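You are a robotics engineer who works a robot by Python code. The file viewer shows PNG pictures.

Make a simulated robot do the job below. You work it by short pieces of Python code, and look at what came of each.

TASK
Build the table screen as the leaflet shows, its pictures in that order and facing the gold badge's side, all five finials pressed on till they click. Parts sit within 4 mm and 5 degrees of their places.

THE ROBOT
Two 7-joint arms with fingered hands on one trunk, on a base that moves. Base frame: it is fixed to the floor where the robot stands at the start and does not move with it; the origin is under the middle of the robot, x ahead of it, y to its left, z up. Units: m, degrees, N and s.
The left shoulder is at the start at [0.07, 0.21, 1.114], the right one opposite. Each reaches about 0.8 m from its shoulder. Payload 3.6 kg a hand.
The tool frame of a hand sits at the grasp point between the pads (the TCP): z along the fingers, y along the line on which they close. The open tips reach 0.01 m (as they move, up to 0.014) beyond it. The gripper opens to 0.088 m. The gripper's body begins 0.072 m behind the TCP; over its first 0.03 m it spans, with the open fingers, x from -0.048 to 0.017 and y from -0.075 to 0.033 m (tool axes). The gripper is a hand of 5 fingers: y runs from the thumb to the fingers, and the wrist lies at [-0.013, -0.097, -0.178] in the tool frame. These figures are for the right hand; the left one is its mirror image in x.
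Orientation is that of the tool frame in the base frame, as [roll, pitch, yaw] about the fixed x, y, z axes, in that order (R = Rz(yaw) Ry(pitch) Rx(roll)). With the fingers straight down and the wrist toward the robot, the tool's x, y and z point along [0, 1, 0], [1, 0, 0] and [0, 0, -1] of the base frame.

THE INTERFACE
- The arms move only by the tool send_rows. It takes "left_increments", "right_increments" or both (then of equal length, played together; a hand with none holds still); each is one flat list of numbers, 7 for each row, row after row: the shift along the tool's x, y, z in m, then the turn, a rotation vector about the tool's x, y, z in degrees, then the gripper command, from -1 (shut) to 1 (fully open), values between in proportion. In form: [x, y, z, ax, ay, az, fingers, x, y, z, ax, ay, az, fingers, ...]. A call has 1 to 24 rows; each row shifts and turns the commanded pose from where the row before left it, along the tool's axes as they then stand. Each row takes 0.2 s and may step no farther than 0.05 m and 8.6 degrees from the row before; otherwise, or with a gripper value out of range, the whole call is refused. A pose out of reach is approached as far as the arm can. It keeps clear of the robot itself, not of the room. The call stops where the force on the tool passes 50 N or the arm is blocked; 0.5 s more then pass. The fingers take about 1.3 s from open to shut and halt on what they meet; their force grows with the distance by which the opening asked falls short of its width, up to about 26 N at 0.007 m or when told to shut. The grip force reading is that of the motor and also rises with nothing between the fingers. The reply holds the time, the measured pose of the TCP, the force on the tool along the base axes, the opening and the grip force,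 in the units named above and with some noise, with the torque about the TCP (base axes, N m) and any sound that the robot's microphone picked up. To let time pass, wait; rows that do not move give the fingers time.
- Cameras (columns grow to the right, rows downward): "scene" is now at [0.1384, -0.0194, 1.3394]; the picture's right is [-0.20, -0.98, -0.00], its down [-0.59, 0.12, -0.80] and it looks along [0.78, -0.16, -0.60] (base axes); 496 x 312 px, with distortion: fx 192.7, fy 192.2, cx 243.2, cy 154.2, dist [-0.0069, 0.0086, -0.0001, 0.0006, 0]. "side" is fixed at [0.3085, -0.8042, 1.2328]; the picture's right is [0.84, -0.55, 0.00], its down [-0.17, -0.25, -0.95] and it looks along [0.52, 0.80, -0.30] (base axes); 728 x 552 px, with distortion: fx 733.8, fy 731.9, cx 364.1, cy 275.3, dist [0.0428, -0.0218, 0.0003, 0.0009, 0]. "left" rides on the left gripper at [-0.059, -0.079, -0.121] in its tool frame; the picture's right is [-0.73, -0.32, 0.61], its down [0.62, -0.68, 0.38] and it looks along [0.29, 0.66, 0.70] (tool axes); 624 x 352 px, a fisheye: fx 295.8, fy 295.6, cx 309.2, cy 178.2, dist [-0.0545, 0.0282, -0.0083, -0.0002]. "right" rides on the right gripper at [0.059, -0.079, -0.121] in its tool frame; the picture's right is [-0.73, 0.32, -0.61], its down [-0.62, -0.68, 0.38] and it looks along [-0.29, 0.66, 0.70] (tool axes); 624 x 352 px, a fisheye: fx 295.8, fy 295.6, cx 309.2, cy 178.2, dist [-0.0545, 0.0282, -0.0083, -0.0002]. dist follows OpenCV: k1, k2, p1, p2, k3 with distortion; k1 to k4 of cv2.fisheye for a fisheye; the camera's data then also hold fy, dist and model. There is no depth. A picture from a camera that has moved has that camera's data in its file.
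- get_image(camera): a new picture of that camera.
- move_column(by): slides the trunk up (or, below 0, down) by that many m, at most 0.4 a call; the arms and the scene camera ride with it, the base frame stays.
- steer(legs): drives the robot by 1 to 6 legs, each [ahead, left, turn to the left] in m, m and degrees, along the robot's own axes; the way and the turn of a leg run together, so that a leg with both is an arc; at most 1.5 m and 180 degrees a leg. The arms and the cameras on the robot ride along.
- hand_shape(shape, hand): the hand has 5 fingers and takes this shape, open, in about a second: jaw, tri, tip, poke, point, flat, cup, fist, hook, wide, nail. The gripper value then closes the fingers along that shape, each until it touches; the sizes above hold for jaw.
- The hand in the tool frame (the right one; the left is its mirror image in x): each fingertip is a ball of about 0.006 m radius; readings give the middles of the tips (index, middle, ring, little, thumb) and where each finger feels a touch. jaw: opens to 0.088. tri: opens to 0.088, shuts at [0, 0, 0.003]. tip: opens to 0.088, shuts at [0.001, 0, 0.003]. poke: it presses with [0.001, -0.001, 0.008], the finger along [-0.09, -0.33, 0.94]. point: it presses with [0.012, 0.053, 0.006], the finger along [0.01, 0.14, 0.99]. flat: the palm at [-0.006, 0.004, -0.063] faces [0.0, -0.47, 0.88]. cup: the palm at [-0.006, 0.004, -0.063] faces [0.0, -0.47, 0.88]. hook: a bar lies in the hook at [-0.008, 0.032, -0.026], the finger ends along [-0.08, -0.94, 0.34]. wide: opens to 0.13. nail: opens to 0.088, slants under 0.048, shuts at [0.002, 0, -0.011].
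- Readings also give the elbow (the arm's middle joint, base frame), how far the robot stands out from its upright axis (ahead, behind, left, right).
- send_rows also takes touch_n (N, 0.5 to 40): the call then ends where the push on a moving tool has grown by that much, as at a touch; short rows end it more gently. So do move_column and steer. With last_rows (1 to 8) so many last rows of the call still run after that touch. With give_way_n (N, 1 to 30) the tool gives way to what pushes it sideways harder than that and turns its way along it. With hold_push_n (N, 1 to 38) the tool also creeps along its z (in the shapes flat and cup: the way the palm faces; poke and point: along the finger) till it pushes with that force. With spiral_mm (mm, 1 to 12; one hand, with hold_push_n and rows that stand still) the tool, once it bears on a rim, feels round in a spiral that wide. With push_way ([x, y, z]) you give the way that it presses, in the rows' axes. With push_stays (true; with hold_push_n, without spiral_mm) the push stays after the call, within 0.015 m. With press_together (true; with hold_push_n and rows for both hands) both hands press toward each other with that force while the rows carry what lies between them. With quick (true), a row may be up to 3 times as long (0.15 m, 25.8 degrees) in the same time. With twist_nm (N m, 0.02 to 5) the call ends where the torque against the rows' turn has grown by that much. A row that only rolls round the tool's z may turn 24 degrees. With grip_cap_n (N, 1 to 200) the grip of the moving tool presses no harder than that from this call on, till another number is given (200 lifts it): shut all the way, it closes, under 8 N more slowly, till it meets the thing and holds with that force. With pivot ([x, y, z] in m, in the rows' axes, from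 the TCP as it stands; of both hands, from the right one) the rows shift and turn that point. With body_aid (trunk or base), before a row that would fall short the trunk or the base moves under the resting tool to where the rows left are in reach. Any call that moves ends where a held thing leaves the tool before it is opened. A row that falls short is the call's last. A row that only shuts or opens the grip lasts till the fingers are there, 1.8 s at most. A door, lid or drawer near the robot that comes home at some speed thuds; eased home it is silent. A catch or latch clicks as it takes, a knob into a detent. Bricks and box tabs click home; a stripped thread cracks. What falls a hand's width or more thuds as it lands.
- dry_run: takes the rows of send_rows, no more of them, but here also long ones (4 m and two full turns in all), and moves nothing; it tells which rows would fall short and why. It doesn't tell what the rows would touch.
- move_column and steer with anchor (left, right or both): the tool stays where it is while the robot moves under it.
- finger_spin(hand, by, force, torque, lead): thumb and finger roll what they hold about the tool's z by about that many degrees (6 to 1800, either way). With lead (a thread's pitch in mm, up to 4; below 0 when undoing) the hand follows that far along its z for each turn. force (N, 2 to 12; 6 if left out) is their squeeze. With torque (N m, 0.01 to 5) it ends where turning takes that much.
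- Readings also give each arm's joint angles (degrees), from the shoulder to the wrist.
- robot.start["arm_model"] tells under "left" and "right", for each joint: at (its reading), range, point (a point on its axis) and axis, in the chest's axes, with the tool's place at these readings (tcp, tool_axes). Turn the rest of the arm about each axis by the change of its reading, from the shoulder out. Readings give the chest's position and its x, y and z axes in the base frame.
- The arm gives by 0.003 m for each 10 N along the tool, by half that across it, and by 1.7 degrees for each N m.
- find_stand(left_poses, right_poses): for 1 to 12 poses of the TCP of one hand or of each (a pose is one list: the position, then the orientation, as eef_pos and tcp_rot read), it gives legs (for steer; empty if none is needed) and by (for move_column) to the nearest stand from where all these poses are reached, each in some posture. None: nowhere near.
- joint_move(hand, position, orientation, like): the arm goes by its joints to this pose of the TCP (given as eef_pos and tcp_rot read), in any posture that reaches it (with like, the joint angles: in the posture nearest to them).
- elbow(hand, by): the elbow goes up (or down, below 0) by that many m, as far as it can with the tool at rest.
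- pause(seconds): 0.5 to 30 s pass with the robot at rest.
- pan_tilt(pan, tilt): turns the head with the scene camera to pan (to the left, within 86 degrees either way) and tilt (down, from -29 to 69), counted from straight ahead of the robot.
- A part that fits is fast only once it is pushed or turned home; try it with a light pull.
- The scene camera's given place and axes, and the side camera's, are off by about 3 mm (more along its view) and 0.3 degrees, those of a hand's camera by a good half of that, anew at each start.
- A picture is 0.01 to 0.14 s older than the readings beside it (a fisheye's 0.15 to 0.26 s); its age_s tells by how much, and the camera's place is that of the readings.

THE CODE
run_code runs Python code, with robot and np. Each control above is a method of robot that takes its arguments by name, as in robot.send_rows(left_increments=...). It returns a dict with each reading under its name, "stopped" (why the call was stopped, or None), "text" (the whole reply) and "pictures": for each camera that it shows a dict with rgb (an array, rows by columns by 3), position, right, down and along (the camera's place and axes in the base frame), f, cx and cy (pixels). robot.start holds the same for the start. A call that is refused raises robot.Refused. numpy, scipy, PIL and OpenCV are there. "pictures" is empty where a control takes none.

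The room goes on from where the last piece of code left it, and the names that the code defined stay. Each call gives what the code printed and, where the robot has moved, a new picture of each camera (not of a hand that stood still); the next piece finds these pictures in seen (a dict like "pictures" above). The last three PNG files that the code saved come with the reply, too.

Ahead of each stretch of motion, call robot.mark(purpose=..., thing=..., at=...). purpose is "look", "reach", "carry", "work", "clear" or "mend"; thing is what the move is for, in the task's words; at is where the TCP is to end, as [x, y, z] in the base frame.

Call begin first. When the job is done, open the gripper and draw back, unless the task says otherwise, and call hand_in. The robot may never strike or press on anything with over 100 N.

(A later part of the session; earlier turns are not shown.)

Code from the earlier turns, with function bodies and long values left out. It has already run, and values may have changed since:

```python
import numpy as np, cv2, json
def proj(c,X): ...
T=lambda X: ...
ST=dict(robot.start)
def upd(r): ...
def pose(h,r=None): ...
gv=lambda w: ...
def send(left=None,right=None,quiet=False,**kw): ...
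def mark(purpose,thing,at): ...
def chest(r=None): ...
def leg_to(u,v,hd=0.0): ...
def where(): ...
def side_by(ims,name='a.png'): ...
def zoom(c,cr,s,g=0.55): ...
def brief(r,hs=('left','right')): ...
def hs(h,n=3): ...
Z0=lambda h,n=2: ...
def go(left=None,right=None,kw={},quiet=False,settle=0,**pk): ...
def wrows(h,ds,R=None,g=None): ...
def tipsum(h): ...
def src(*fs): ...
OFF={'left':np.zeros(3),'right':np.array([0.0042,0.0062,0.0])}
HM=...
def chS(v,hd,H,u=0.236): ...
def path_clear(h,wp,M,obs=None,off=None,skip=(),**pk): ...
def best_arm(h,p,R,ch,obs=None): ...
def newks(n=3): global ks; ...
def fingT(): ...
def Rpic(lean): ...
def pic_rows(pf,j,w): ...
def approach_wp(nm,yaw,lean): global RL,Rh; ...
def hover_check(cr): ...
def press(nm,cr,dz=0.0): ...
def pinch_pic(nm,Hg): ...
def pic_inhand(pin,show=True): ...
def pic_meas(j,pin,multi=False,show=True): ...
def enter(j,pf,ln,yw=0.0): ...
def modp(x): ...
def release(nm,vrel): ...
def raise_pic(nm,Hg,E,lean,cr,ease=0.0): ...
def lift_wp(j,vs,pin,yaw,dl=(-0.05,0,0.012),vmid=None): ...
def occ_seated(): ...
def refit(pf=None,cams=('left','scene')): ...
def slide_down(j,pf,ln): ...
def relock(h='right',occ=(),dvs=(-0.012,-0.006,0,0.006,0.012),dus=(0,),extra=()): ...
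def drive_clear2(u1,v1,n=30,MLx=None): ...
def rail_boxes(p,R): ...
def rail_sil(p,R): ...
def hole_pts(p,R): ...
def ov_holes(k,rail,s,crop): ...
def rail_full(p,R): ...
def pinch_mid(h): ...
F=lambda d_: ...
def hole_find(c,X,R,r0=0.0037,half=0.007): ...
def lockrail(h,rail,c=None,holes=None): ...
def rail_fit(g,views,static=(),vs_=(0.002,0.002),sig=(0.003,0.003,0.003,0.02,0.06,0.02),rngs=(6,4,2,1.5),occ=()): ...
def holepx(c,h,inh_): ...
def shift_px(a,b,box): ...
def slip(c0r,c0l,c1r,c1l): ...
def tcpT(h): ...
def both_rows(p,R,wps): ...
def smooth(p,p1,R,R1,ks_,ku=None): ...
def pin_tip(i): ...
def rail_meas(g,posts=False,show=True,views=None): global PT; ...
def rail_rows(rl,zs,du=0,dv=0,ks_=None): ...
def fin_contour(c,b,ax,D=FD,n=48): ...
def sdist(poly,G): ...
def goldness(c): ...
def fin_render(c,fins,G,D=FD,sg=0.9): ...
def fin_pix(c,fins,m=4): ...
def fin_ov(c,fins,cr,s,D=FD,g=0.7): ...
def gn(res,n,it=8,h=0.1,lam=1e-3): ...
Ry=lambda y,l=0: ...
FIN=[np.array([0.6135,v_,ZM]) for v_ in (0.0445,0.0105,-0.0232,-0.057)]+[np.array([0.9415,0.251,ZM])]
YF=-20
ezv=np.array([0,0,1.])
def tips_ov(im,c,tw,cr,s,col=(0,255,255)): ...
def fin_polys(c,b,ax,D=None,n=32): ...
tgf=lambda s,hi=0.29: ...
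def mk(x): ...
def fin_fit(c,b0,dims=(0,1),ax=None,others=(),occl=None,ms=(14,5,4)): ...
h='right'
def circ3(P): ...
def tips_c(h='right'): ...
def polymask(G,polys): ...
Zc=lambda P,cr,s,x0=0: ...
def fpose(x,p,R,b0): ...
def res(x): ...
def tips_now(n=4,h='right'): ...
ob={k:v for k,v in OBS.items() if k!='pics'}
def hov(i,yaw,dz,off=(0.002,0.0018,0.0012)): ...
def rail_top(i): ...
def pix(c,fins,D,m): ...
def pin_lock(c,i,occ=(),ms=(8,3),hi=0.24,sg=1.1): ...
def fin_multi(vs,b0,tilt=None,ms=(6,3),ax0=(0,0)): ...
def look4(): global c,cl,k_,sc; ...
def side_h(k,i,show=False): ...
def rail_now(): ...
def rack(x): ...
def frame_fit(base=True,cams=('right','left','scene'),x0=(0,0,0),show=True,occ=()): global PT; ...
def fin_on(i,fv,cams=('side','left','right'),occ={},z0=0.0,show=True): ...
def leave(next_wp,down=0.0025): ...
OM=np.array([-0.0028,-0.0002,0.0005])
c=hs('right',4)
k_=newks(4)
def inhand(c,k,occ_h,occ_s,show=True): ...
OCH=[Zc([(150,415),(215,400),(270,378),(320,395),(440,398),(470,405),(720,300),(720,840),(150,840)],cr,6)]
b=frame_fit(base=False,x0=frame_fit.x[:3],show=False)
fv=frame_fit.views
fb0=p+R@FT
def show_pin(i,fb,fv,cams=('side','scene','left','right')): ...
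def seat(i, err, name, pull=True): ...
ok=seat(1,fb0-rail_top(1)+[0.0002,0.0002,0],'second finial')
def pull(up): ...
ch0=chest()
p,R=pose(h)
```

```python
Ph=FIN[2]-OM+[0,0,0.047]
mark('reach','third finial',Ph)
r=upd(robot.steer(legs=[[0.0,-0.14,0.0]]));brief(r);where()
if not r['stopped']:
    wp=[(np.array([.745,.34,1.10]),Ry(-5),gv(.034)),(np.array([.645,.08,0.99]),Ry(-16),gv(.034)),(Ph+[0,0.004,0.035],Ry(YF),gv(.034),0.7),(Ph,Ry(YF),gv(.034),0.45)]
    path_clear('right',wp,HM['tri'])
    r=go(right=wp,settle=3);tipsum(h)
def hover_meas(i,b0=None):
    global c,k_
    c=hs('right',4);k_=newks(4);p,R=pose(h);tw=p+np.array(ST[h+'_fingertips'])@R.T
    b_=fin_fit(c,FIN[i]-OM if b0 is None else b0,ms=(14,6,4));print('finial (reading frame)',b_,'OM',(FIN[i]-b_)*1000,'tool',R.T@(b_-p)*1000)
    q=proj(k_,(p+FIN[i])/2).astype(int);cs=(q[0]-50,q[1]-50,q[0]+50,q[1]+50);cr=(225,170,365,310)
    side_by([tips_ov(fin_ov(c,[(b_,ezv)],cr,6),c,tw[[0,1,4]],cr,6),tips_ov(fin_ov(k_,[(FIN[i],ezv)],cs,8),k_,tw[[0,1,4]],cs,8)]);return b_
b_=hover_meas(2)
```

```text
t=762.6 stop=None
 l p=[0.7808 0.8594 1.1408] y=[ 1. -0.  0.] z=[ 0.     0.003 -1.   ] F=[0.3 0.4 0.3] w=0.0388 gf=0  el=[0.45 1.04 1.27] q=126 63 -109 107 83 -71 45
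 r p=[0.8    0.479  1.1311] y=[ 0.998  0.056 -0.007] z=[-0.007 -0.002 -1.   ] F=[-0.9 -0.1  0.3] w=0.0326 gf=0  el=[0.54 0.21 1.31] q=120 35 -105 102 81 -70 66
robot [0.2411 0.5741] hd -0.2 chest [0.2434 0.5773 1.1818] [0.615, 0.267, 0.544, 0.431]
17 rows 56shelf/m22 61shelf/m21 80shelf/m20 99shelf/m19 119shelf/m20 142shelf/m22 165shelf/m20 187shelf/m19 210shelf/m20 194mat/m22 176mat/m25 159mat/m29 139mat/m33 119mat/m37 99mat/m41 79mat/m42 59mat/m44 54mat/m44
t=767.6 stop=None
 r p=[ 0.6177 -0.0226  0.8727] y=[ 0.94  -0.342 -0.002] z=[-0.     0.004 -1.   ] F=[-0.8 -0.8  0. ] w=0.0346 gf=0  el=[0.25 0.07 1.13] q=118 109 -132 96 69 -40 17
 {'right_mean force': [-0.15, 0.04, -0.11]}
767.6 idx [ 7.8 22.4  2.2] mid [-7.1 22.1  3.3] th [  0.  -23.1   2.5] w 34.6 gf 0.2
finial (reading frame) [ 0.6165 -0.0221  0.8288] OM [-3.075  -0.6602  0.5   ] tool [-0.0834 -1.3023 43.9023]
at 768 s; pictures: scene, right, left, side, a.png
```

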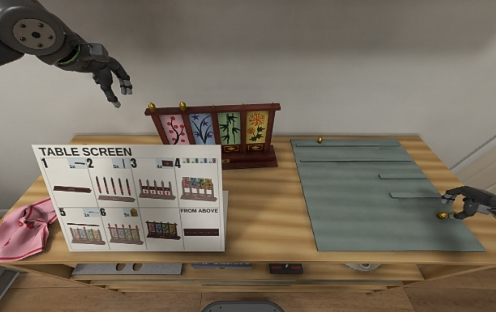

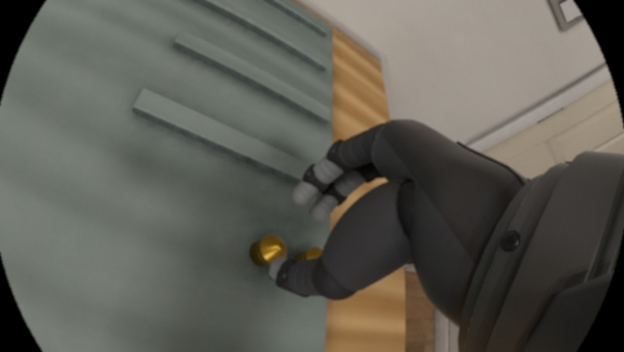

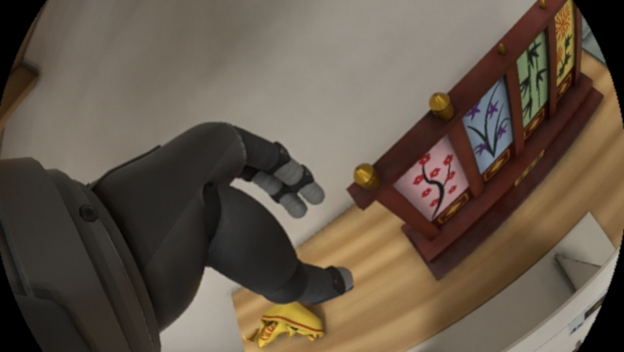

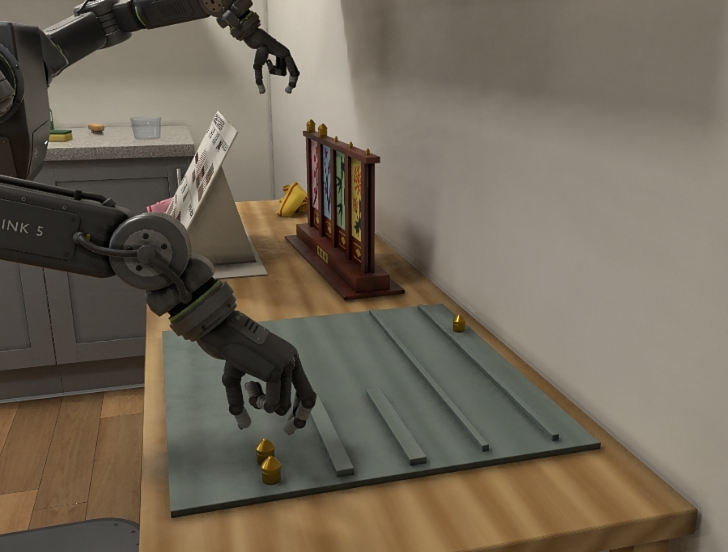

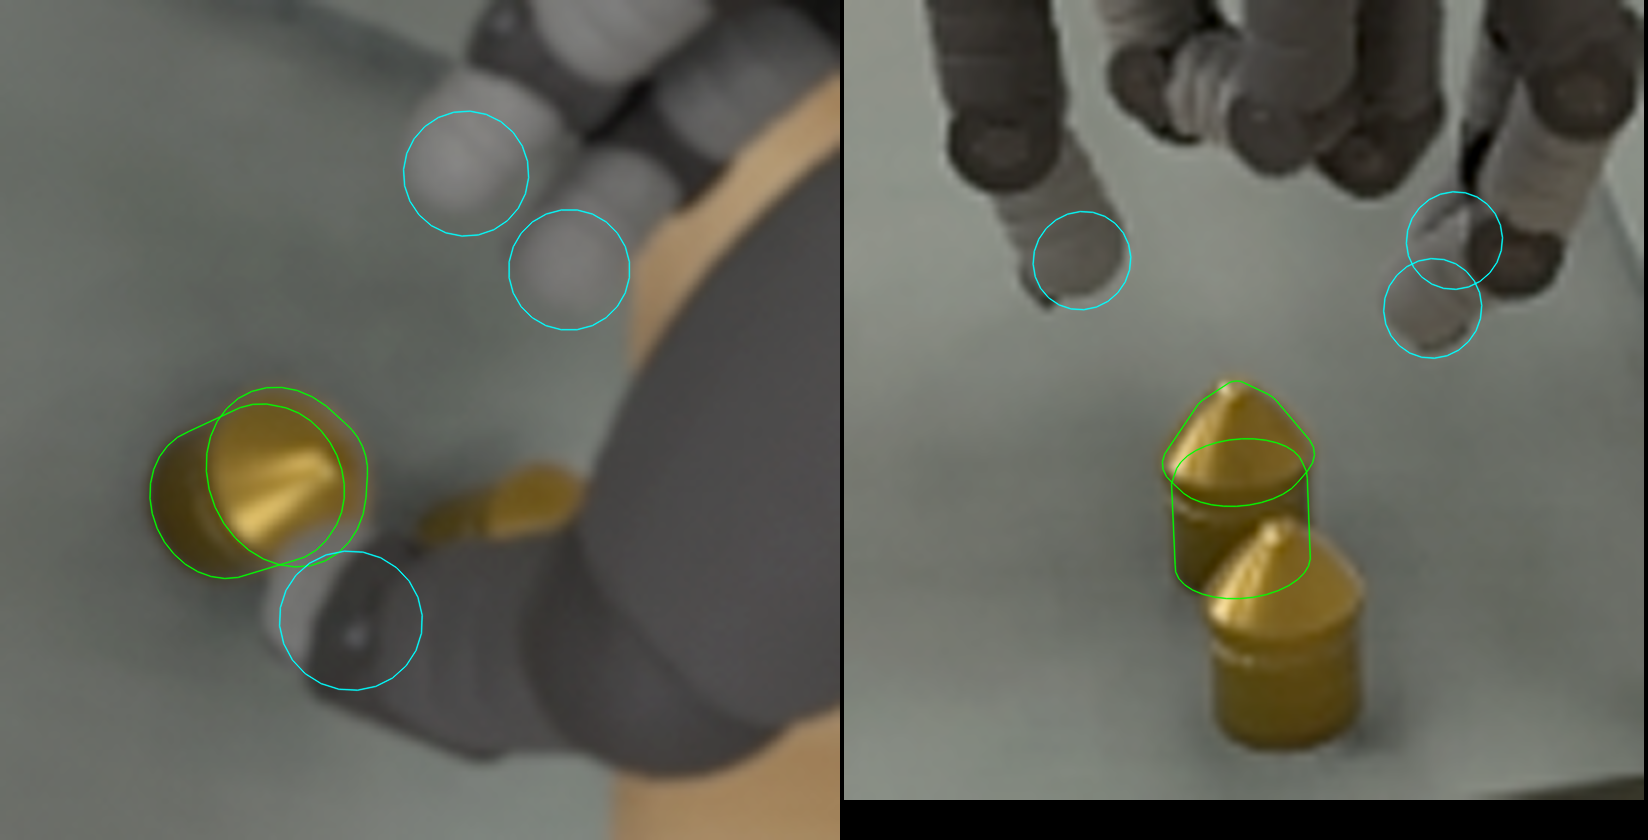

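```python
FH=np.array([0.0005,0.0015,0.0112])
def pick(b_,yaw,name,w=.030):
    p,R=pose(h);Rg=Ry(yaw);Pg=b_-Rg@FH;mark('reach',name,Pg)
    r=go(right=[(np.r_[Pg[:2],p[2]-0.012],Rg,gv(w+.001),0.3),(Pg+[0,0,0.0003],Rg,gv(w),0.25)],kw=dict(touch_n=2.5),settle=2)
    p,R=pose(h);e=R.T@(Pg-p);print('err',(e*1000).round(1))
    if r['stopped']:return False
    e=np.where(abs(e)>0.0006,e,0)
    r=send(right=[[*e,0,0,0,gv(w-.004)],[0,0,0,0,0,0,-1]],grip_cap_n=8,quiet=True)
    if r['stopped'] or ST['right_finger_force']<4:r=send(right=[[0,0,0,0,0,0,-1]]*2,quiet=True)
    tipsum(h);print(tips_c()*1000,pose(h)[0]);return ST['right_finger_force']>4 and ST['right_gripper_width']>0.007
def lift_check(name,i,d=(0.002,0.008,0.055)):
    global c,k_
    mark('carry',name,pin_tip(i)+[0,0,0.012]);p,R=pose(h)
    r=go(right=[(p+[0,0,0.012],R,-1,0.3),(p+d,R,-1,0.6)],settle=2,kw=dict(grip_cap_n=6));tipsum(h);print(tips_c()*1000)
    c=hs('right',4);k_=newks(4)
ok=pick(b_,YF,'third finial')
if ok:
    lift_check('third finial',2);p,R=pose(h);q=proj(k_,p).astype(int);cs=(q[0]-40,q[1]-35,q[0]+40,q[1]+35)
    OCS=[Zc([(1190,450),(1205,395),(1255,345),(1400,330),(1400,540),(1225,510)],cs,11,724)]
    FT,AX=inhand(c,k_,OCH,OCS)
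```

```text
t=769.6 stop=None
 r p=[ 0.6148 -0.0217  0.8408] y=[ 0.94  -0.34   0.005] z=[ 0.006 -0.    -1.   ] F=[-0.7  0.1  0.3] w=0.0306 gf=0  el=[0.26 0.06 1.14] q=106 104 -132 94 68 -29 24
 {'right_mean force': [-0.14, -0.14, -0.13]}
err [-0.3  0.1  0.8]
772.5 idx [7.5 6.7 2.8] mid [-6.4 11.7  3.6] th [  0.  -12.3   2.1] w 10.8 gf 5.5
[-2.832  -0.2019  2.8333 12.4252] [ 0.6173 -0.0229  0.8398]
t=773.9 stop=None
 r p=[ 0.6181 -0.0133  0.895 ] y=[ 0.94  -0.34   0.005] z=[ 0.005 -0.002 -1.   ] F=[ 0.5  0.1 -0.5] w=0.0101 gf=4 xx--x el=[0.25 0.06 1.15] q=99 107 -116 100 70 -38 23
 {'right_mean force': [0.37, 0.45, 0.07]}
773.9 idx [7.6 7.2 2.4] mid [-6.4 11.7  3.6] th [  0.  -12.3   2.1] w 10.1 gf 3.9
[-2.4715 -0.1057  2.7    12.4422]
[ 0.1  0.3  0.9 -0.1 -0.5 -2.5  0.3  0.5] cost 135 bottom [-2.4  0.2 10.9] axis [ 0.009 -0.002 -1.   ]
at 774 s; pictures: scene, right, side, a.png
```

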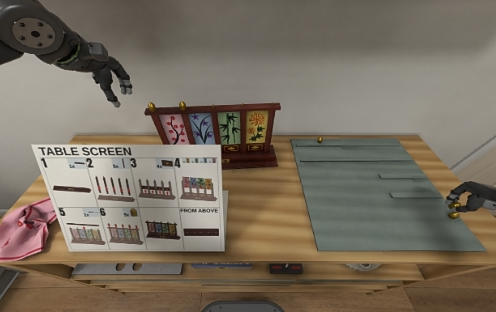

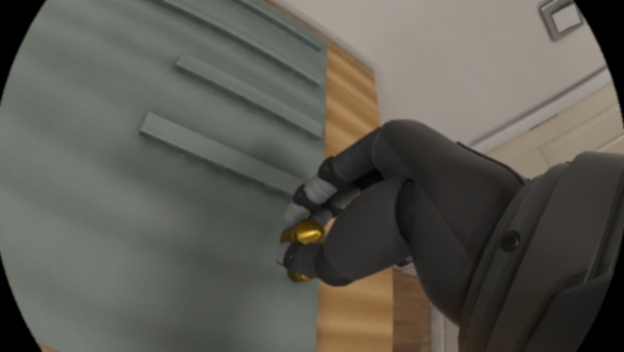

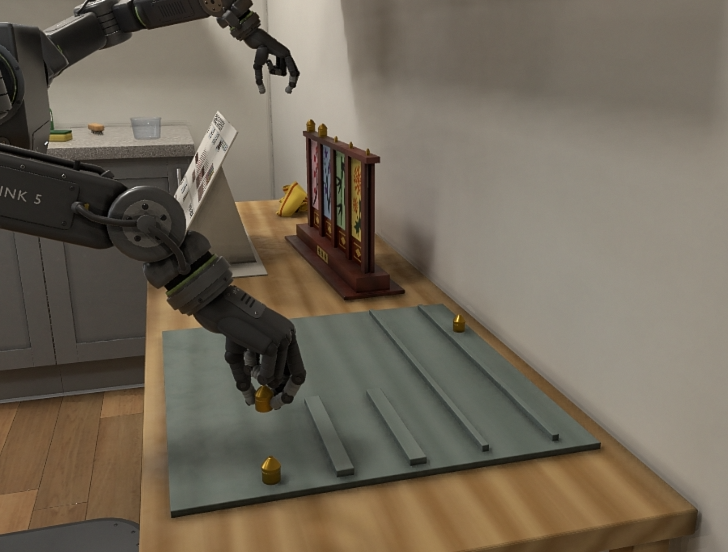

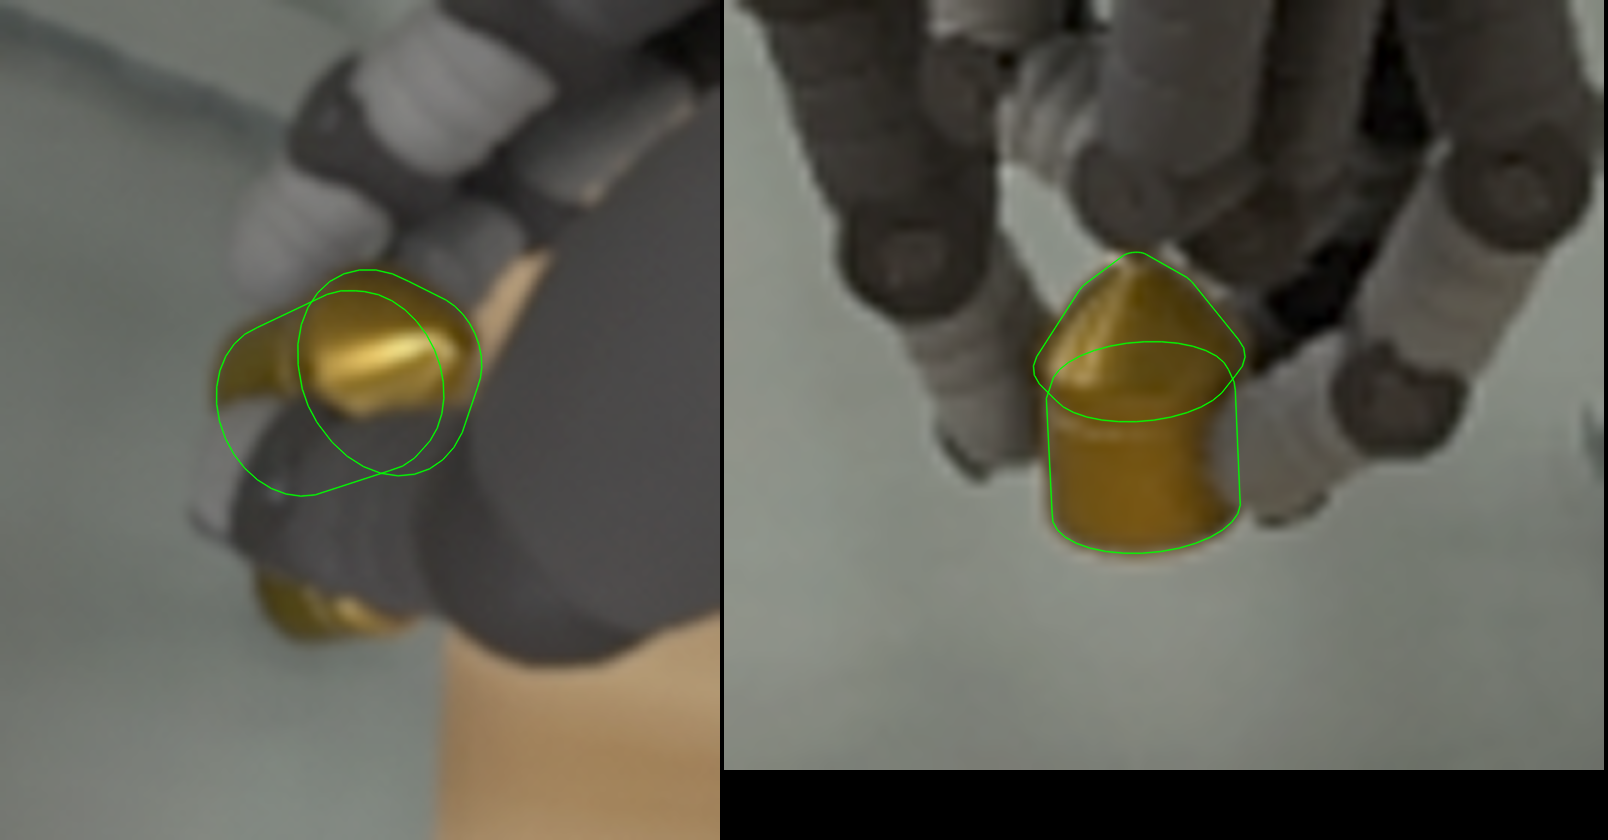

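```python
def to_pin(i,yaw,via,off):
    global fv,fb0,b
    OFF['right']=np.array(off);P0,R0_=hov(i,yaw,0.012,OFF['right'])
    wp=via+[(P0+[-0.002,-0.008,0.022],R0_,-1),(P0,R0_,-1,0.4)]
    path_clear('right',wp,HM['tri'])
    r=go(right=wp,settle=3);tipsum(h);print(tips_c()*1000)
def at_pin(i):
    global fv,fb0,b
    b=frame_fit(base=False,x0=frame_fit.x[:3],show=False);fv=frame_fit.views;p,R=tcpT(h);fb0=p+R@FT;print('bottom - pin',((fb0-rail_top(i))*1000).round(1));show_pin(i,(fb0,R@AX),fv)
YP=10
to_pin(2,YP,[(np.array([.64,.07,1.0]),Ry(-16),-1),(np.array([.765,.35,1.118]),Ry(-3),-1),(np.array([.84,.56,1.12]),Ry(7),-1)],[0.002,0.002,0.0005])
k=relock('right');k=relock('left');at_pin(2)
```

```text
20 rows 73mat/m43 82mat/m42 117mat/m36 151mat/m31 182mat/m27 198mat/m24 211shelf/m22 188shelf/m21 163shelf/m22 140shelf/m24 117shelf/m22 94shelf/m18 81shelf/m20 69shelf/m23 60shelf/m22 51shelf/m25 46shelf/m24 48shelf/m26 50pin2/m23 37pin2/m22 33pin2/m22
t=779.4 stop=None
 r p=[0.8568 0.6599 1.0909] y=[ 0.985  0.172 -0.002] z=[-0.002  0.001 -1.   ] F=[ 0.2 -0.2 -0.2] w=0.0077 gf=4 xx--x el=[0.6  0.38 1.28] q=110 2 -104 68 82 -65 61
 {'right_mean force': [0.23, -0.05, -0.49]}
779.4 idx [6.5 6.1 2.6] mid [-6.4 11.7  3.6] th [ -0.9 -13.4   3. ] w 7.7 gf 4.1
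[-4.2385 -0.979   3.0667 12.8619]
right lock 607 [(1044, 0.26)] [1.8 2.3 0.1]
left lock 879 [(1448, 0.24)] [3.1 2.  1.1]
[(1144, 0.2), (627, 0.25), (815, 0.22), (835, 0.22)] lean u0,u4,v [-0.4 -0.4 -0. ] base [-0.  0.] 0.00 sd [0.2 0.2 0.2 0.  0.  0.1]
 OFF right [ 1.6  2.6 -1.1]
 OFF left [ 2.9  2.5 -0.6]
bottom - pin [-0.4 -0.7 22.2]
at 779 s; pictures: scene, right, side, a.png, b.png
```

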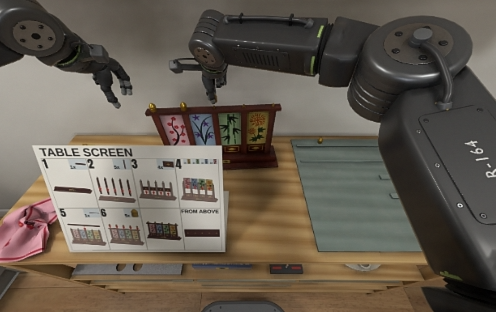

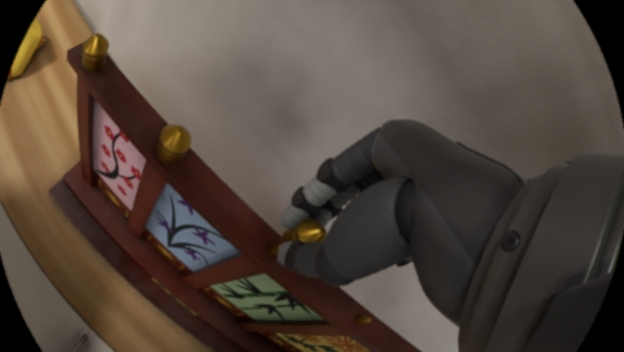

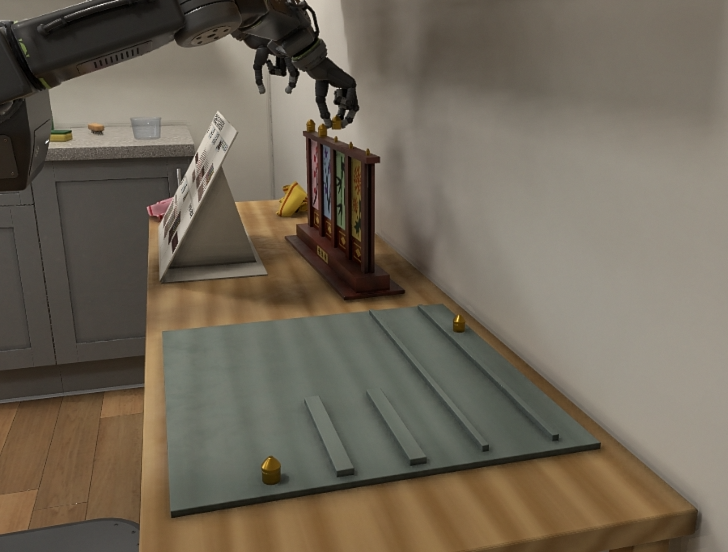

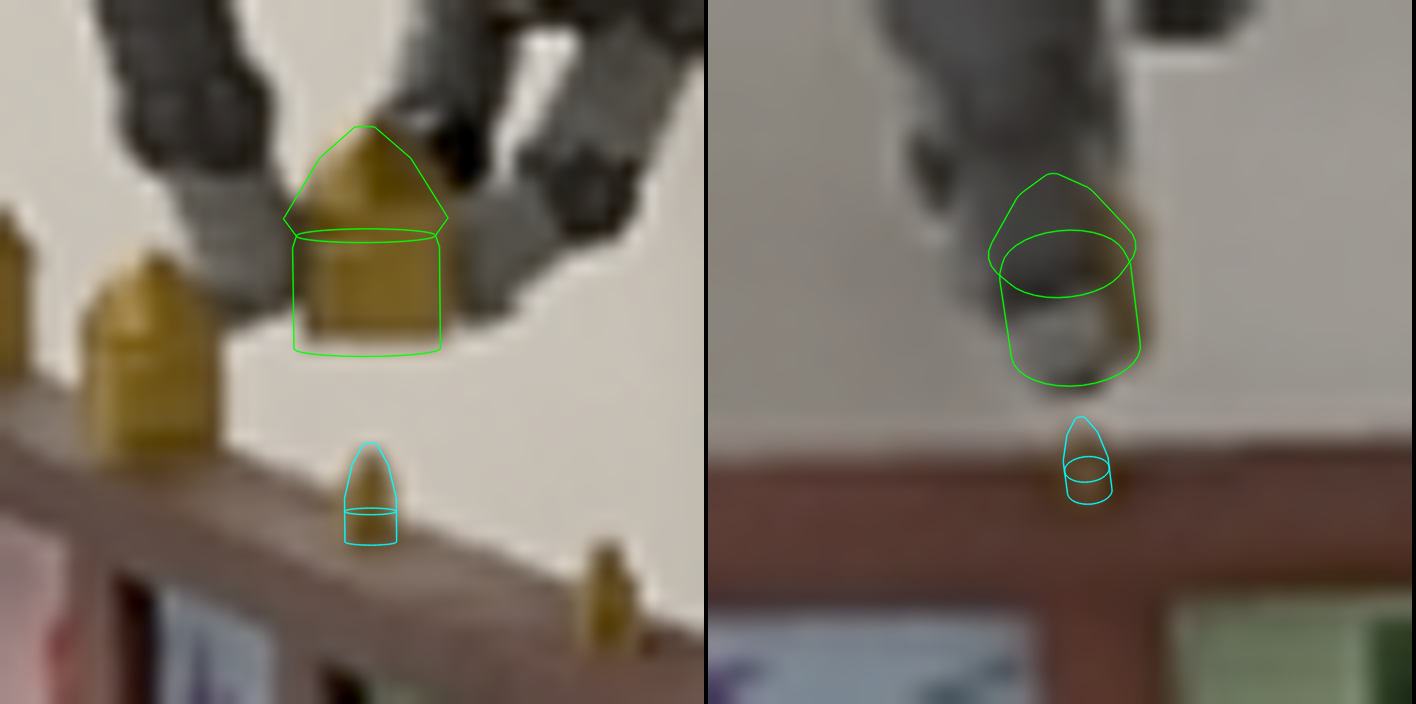

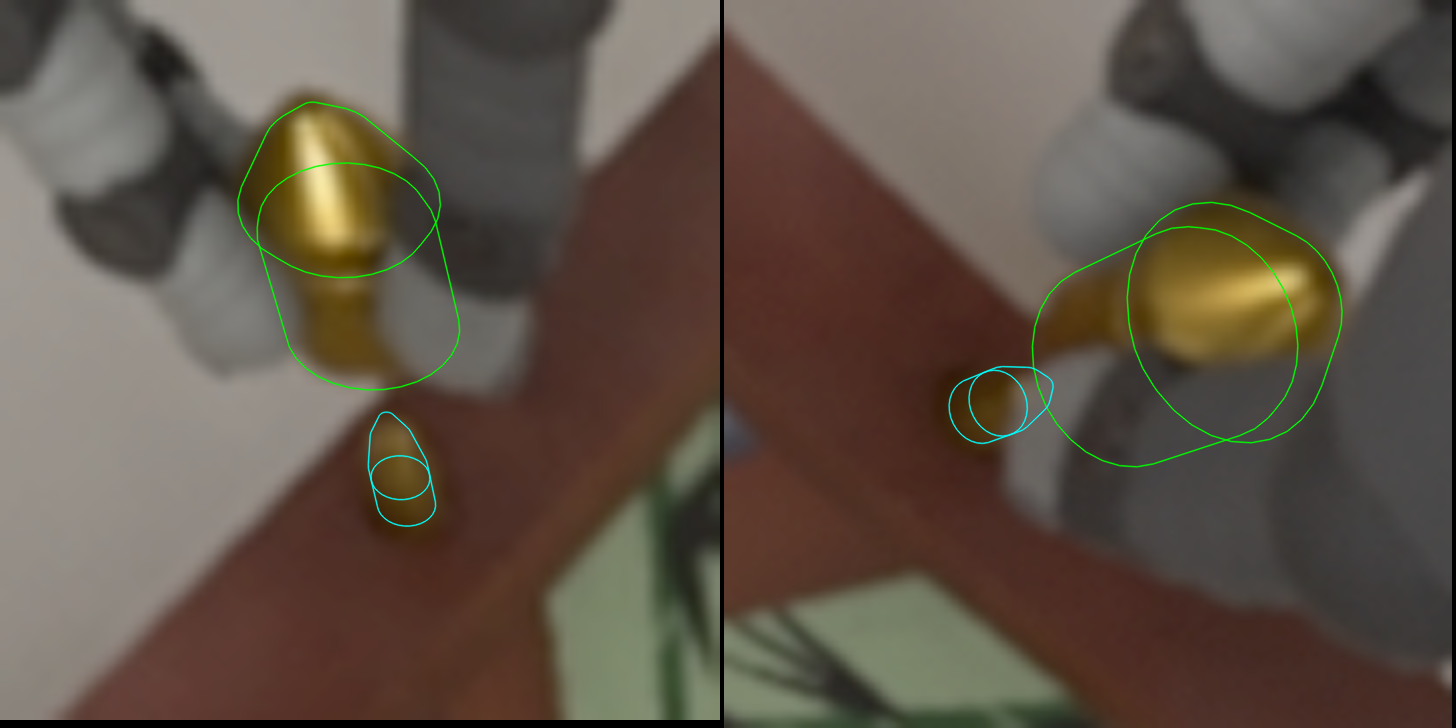

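```python
def crop_of(cc,i,fb,w):
    q=np.clip(proj(cc,(fb+rail_top(i))/2+[0,0,.008]),[w,w],np.array(cc['rgb'].shape[1::-1])-w).astype(int);return (q[0]-w,q[1]-w)
i=2;oS=[Zc([(0,200),(240,200),(240,480),(0,480)],crop_of(fv['side'],i,fb0,22),16),Zc([(300,420),(450,420),(450,600),(300,600)],crop_of(fv['side'],i,fb0,22),16)]
cL0=crop_of(fv['left'],i,fb0,36);oL=[Zc([(385,150),(375,330),(420,400),(300,400),(300,600),(600,600),(600,150)],cL0,10),Zc([(100,180),(250,190),(310,290),(315,400),(100,400)],cL0,10)]
cR0=crop_of(fv['right'],i,fb0,52);oR=[Zc([(900,330),(1120,340),(1160,345),(1250,355),(1330,340),(1452,200),(1452,720),(900,720)],cR0,7,724),Zc([(1000,290),(1090,280),(1160,215),(1160,100),(1000,100)],cR0,7,724)]
cS=pin_lock(fv['side'],i,ms=(3,2),hi=0.2,sg=0.7);cS['position']=np.r_[cS['position'][:2],fv['side']['position'][2]];cL=pin_lock(fv['left'],i,occ=[Zc([(250,200),(500,200),(500,395),(250,395)],cL0,10)],ms=(4,3))
fb=fin_multi([(cS,oS,0.27,0.8,1),(cL,oL,0.3,1.2,1),(fv['right'],oR,0.28,1.3,0.7)],fb0+[0.0008,-0.001,0.0012],ms=(4,3));print((fb[0]-rail_top(i))*1000)
show_pin(i,fb,dict(fv,side=cS,left=cL))
```

```text
side pin 2 shift [0.3 0.  0.9]
left pin 2 shift [ 0.6 -0.3  0.6]
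x [ 0.3   0.04 -1.26] cost 158
[ 0.7087 -1.6216 22.1542]
at 779 s; pictures: a.png, b.png
```

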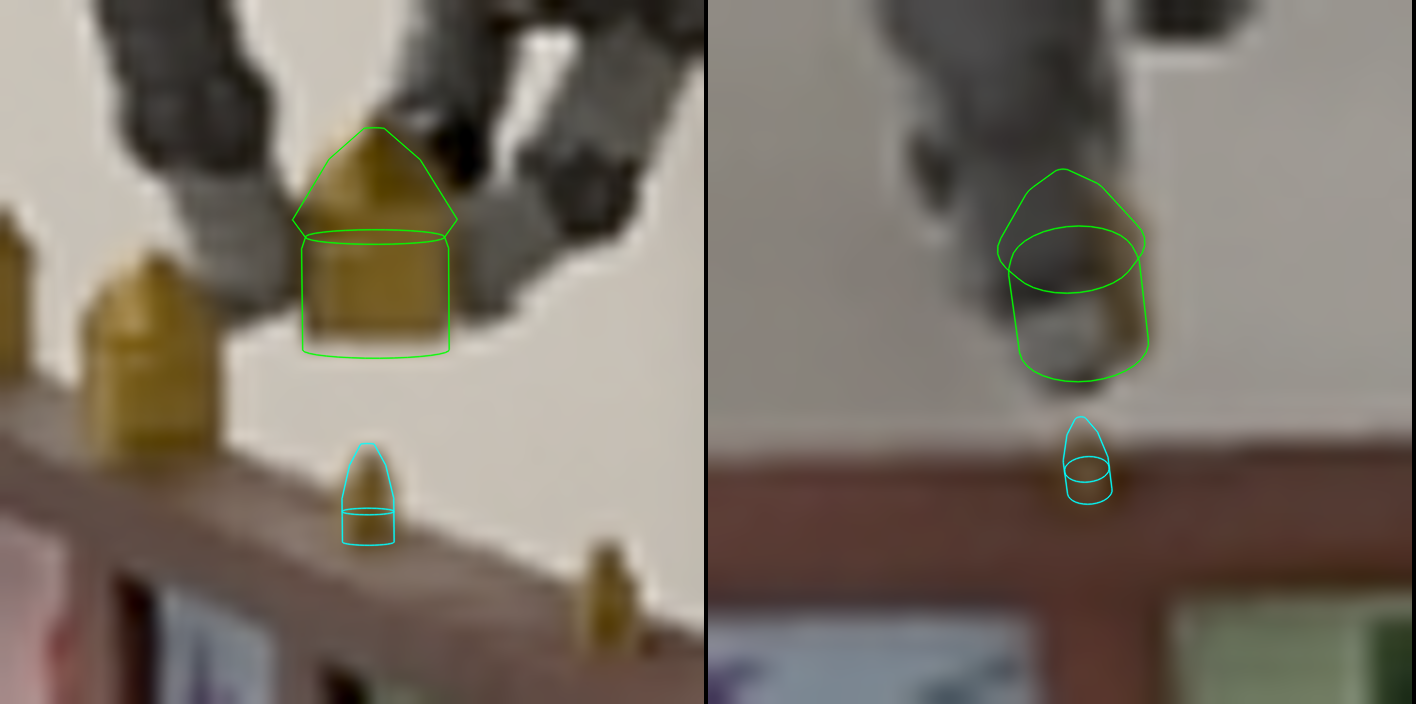

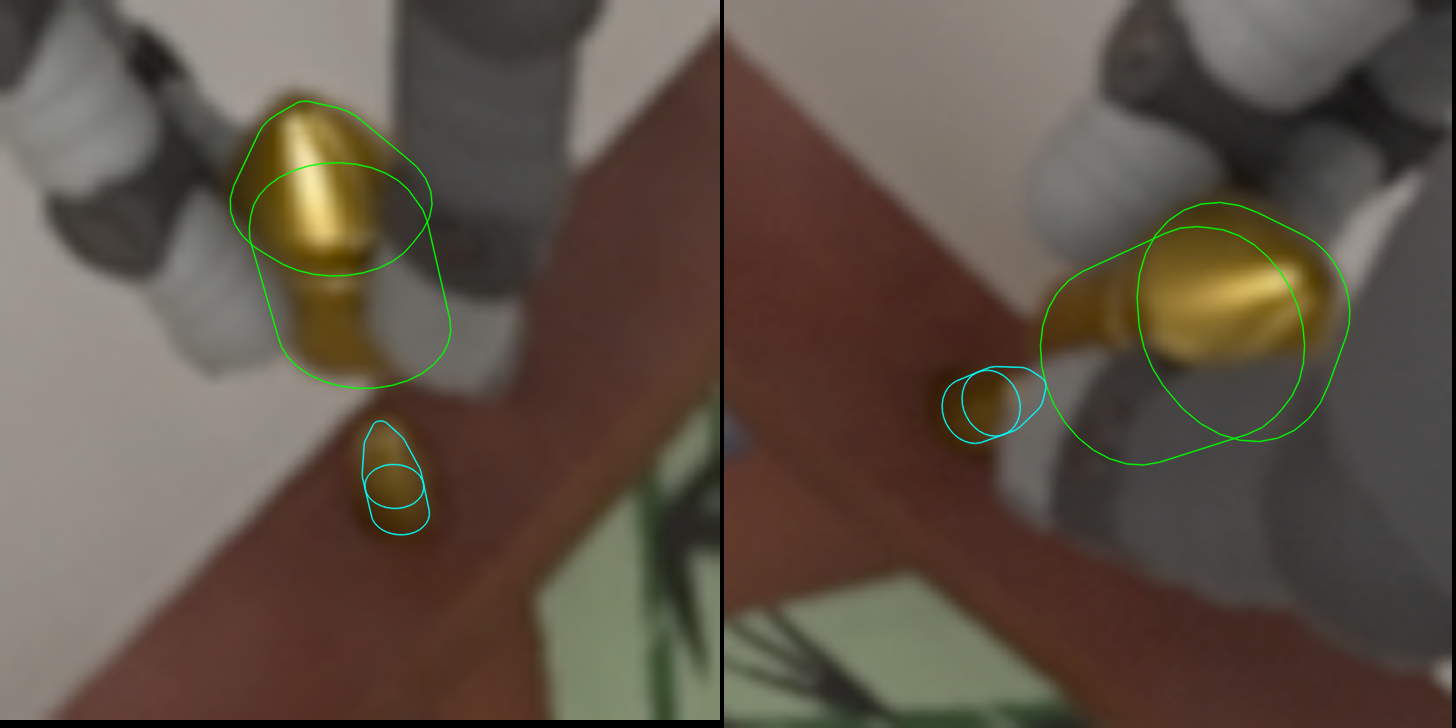

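```python
ok=seat(2,np.array([0.0007,-0.0014,0.0232]),'third finial');print(ok,tips_c()*1000)
sq=ST['right_fingertips'][0][1]>0.003 and ST['right_gripper_width']>0.006
if ok and not seat.stopped and sq:r=pull(seat.low-0.0005)
else:look4()
```

```text
above seat 0.5 [ 1.  -0.3  2.5] None
press 0 above seat -1.8 [ 0.5  0.5 12.3] snap None
783.3 idx [7.1 3.9 2.2] mid [-8.2 10.8  1.8] th [  1.3 -11.7   1.9] w 9.1 gf 9.0
commanded below measured 4.9
True [-4.2129 -0.7721  1.9667 12.2397]
t=784.8 stop=None
 r p=[0.8552 0.6609 1.0663] y=[ 0.985  0.17  -0.002] z=[-0.002  0.001 -1.   ] F=[ 1.1 -0.2  0.7] w=0.0083 gf=6 xx--x el=[0.6  0.38 1.27] q=108 2 -105 69 79 -63 63
 {'right_mean force': [0.38, 0.75, 1.16]}
784.8 idx [7.6 5.2 3. ] mid [-8.8 11.2  3. ] th [ -0.5 -12.3   1.6] w 8.3 gf 6.4
rise 0.4 None
at 785 s; pictures: scene, right, side, a.png, b.png
```

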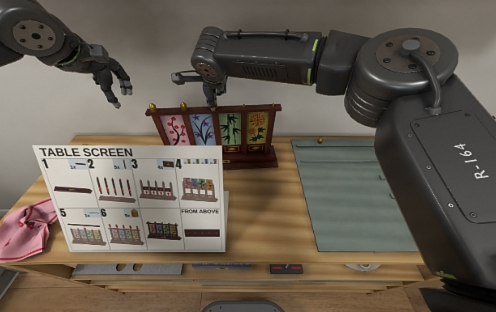

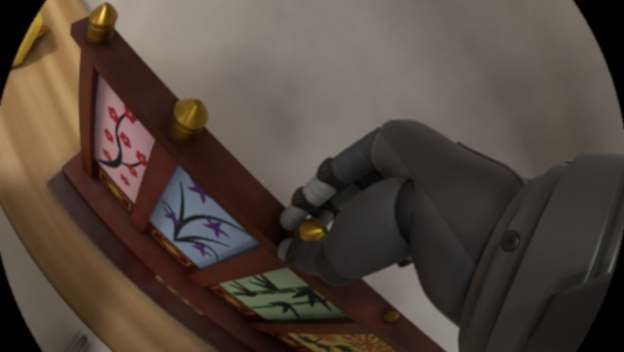

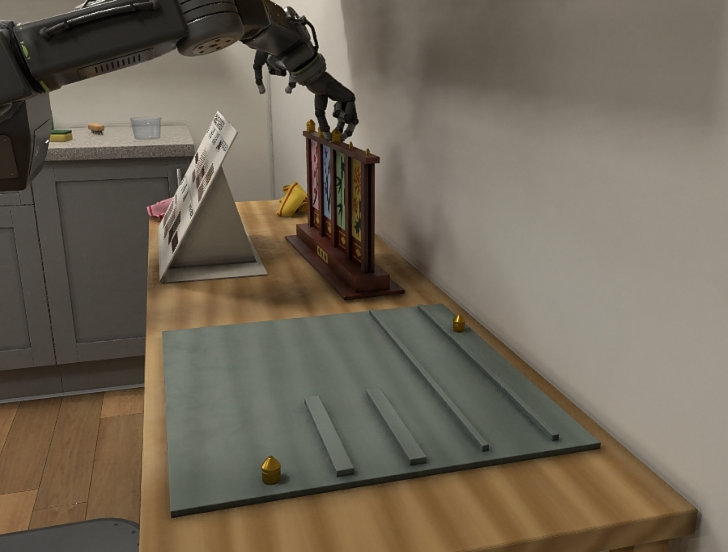

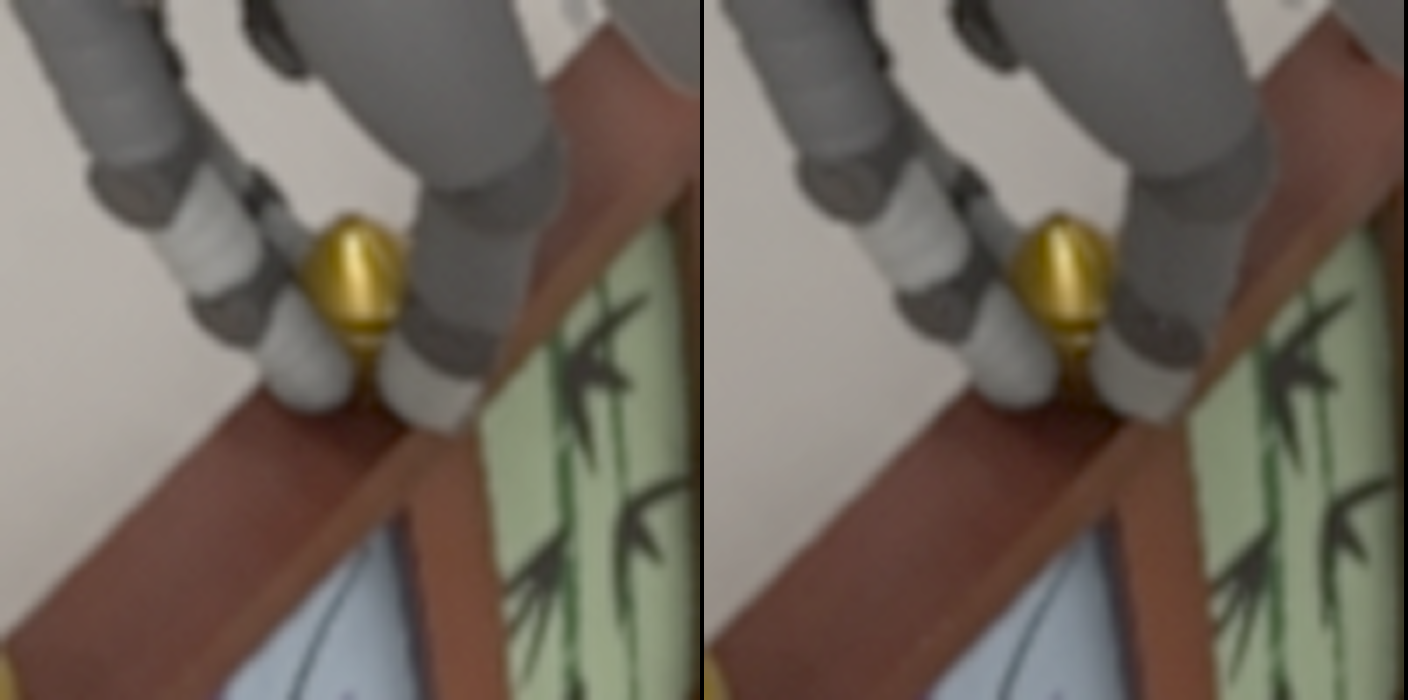

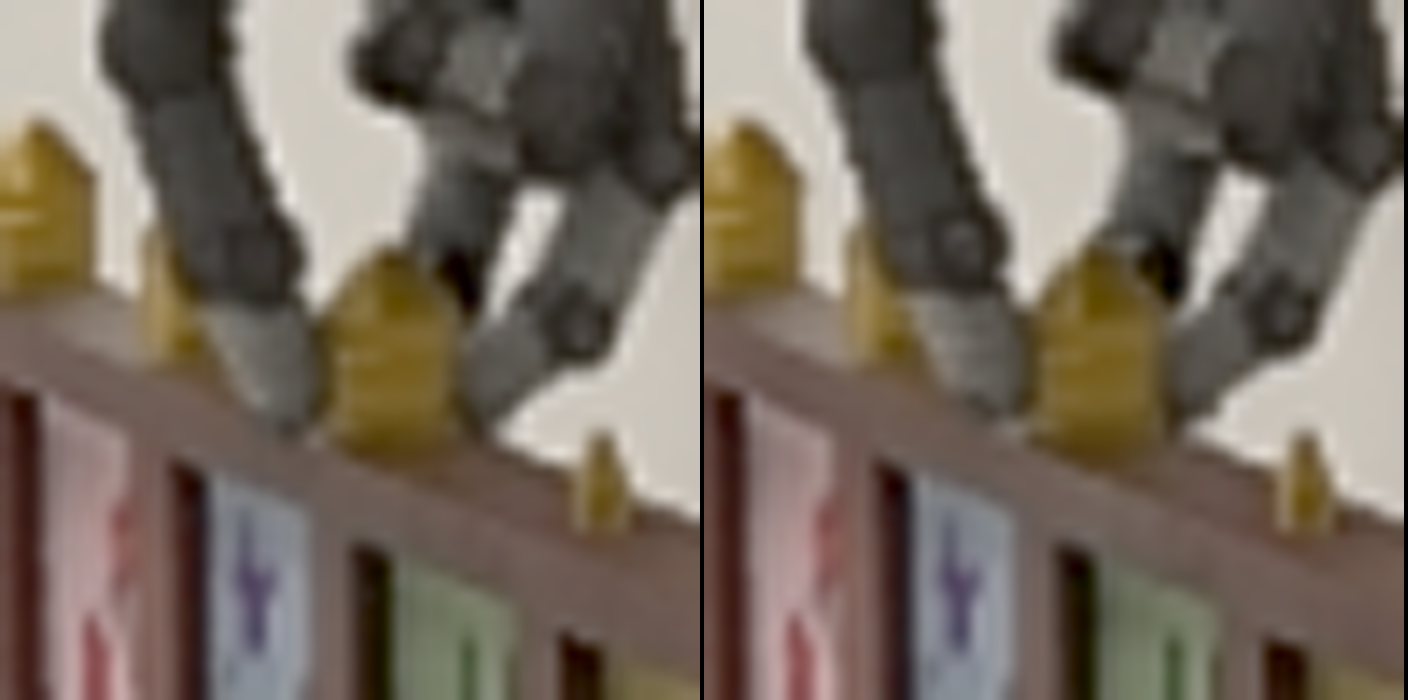

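```python
zs=pose(h)[0][2]
r=send(right=wrows(h,[[0,0,0.0012]]*3)+Z0(h,2));tipsum(h);print('rise %.1f'%((pose(h)[0][2]-zs)*1000),r.get('heard'))
k1=newks(4).copy();cl1=hs('left',3);X=tcpT(h)[0]
def cz(cc,w,s,X):
    q=np.clip(proj(cc,X),[w,w],np.array(cc['rgb'].shape[1::-1])-w).astype(int);return zoom(cc,(q[0]-w,q[1]-w,q[0]+w,q[1]+w),s,0.6)
side_by([cz(cl1,50,7,X),cz(k1,25,14,X)])
```

```text
t=786.1 stop=None
 r p=[0.8558 0.6594 1.0688] y=[ 0.985  0.17  -0.002] z=[-0.002  0.001 -1.   ] F=[-0.4  0.6 -3.4] w=0.0070 gf=9 xx--x el=[0.6  0.38 1.27] q=108 2 -105 69 79 -64 63
 {'right_mean force': [-0.06, 0.41, -3.1]}
786.1 idx [6.6 4.4 2.6] mid [-7.7 11.9  3. ] th [ -0.7 -10.9   3.1] w 7.0 gf 8.8
rise 2.5 None
at 786 s; pictures: scene, side, a.png
```

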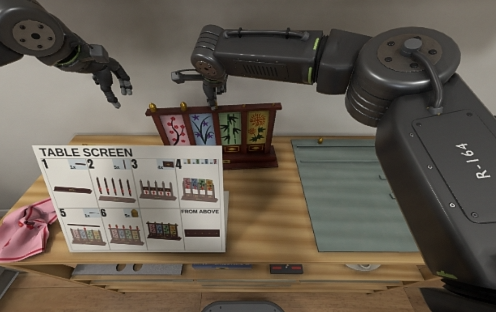

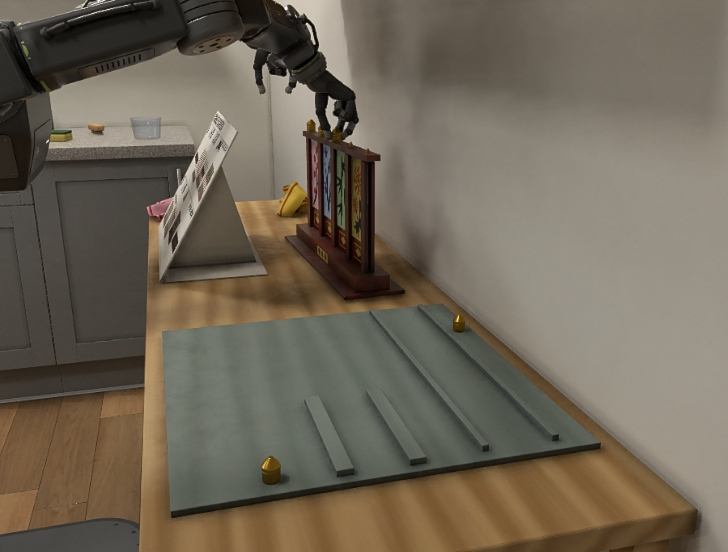

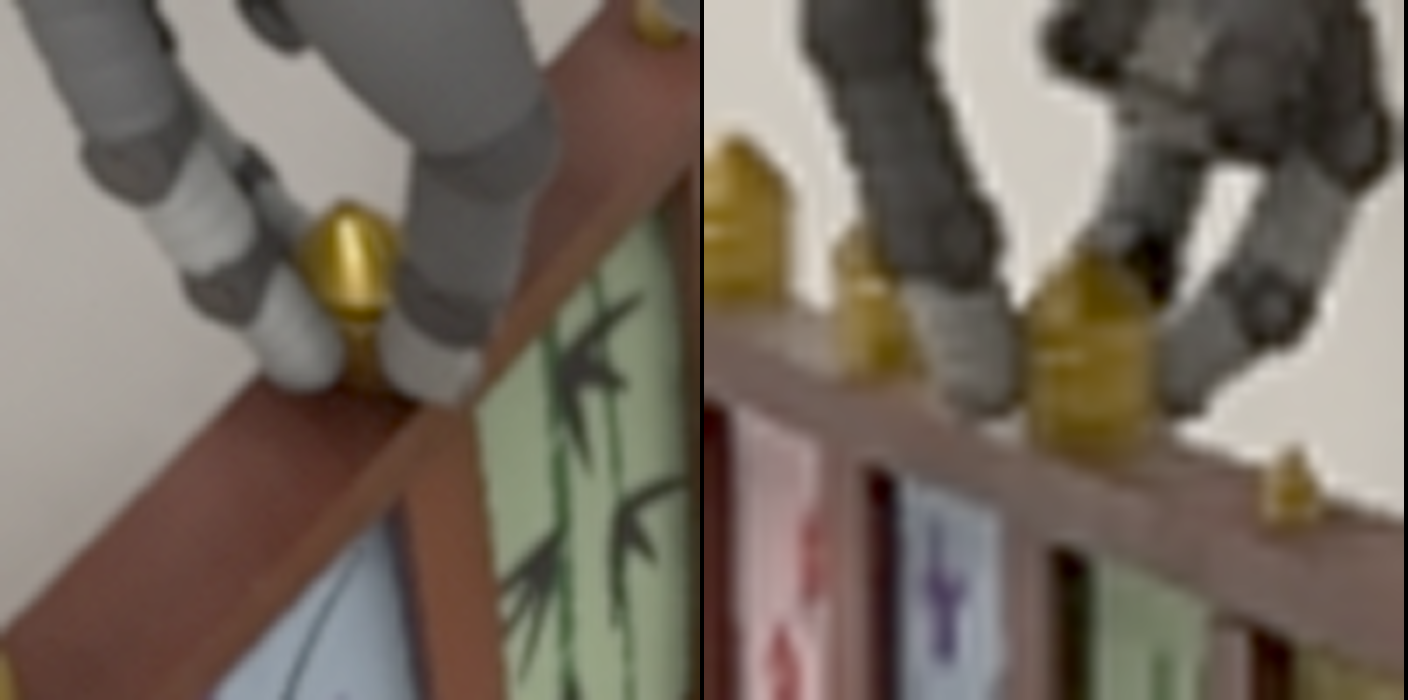

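```python
r=leave(None,down=0.004);p,R=pose(h);Ph=FIN[3]-OM+[0,0,0.047]
if ST['right_gripper_width']>0.024:
    wp=[(p+[0,0,0.022],R,gv(.03),0.4),(np.array([p[0]-0.006,p[1]-0.02,1.122]),R,gv(.03),0.8),(np.array([.82,.54,1.122]),Ry(6),gv(.032)),(np.array([.745,.32,1.10]),Ry(-5),gv(.034)),(np.array([.645,.05,0.99]),Ry(-16),gv(.034)),(Ph+[0,0.004,0.035],Ry(YF),gv(.034),0.7),(Ph,Ry(YF),gv(.034),0.45)]
    path_clear('right',wp,HM['tri']);mark('reach','fourth finial',Ph)
    r=go(right=wp,settle=3);tipsum(h);b_=hover_meas(3)
    side_by([zoom(k_,(295,110,395,180),12,0.6)],'b.png')
```

```text
open None 0.03
24 rows 14pin2/m23 16pin2/m23 31pin2/m23 48shelf/m25 46shelf/m26 51shelf/m24 61shelf/m25 67pin4/m22 81toprail/m20 100shelf/m19 114shelf/m20 132shelf/m24 154shelf/m22 175shelf/m21 196shelf/m22 204mat/m24 188mat/m27 172mat/m32 154mat/m36 134mat/m40 116mat/m41 96mat/m43 77mat/m44 57mat/m46 52mat/m47
t=794.8 stop=None
 r p=[ 0.6198 -0.0581  0.8765] y=[ 0.941 -0.337  0.003] z=[ 0.004  0.    -1.   ] F=[-0.5  0.5 -0.1] w=0.0330 gf=0  el=[0.26 0.07 1.14] q=114 106 -130 88 80 -37 7
 {'right_mean force': [-0.11, 0.02, -0.19]}
794.8 idx [ 6.3 23.   3.4] mid [-8.2 22.   3. ] th [ -1.  -23.9   2.5] w 33.0 gf 0.1
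finial (reading frame) [ 0.617  -0.0563  0.8288] OM [-3.3873 -0.8397  0.5   ] tool [ 0.6511 -3.4759 47.6894]
at 795 s; pictures: scene, right, side, a.png, b.png
```

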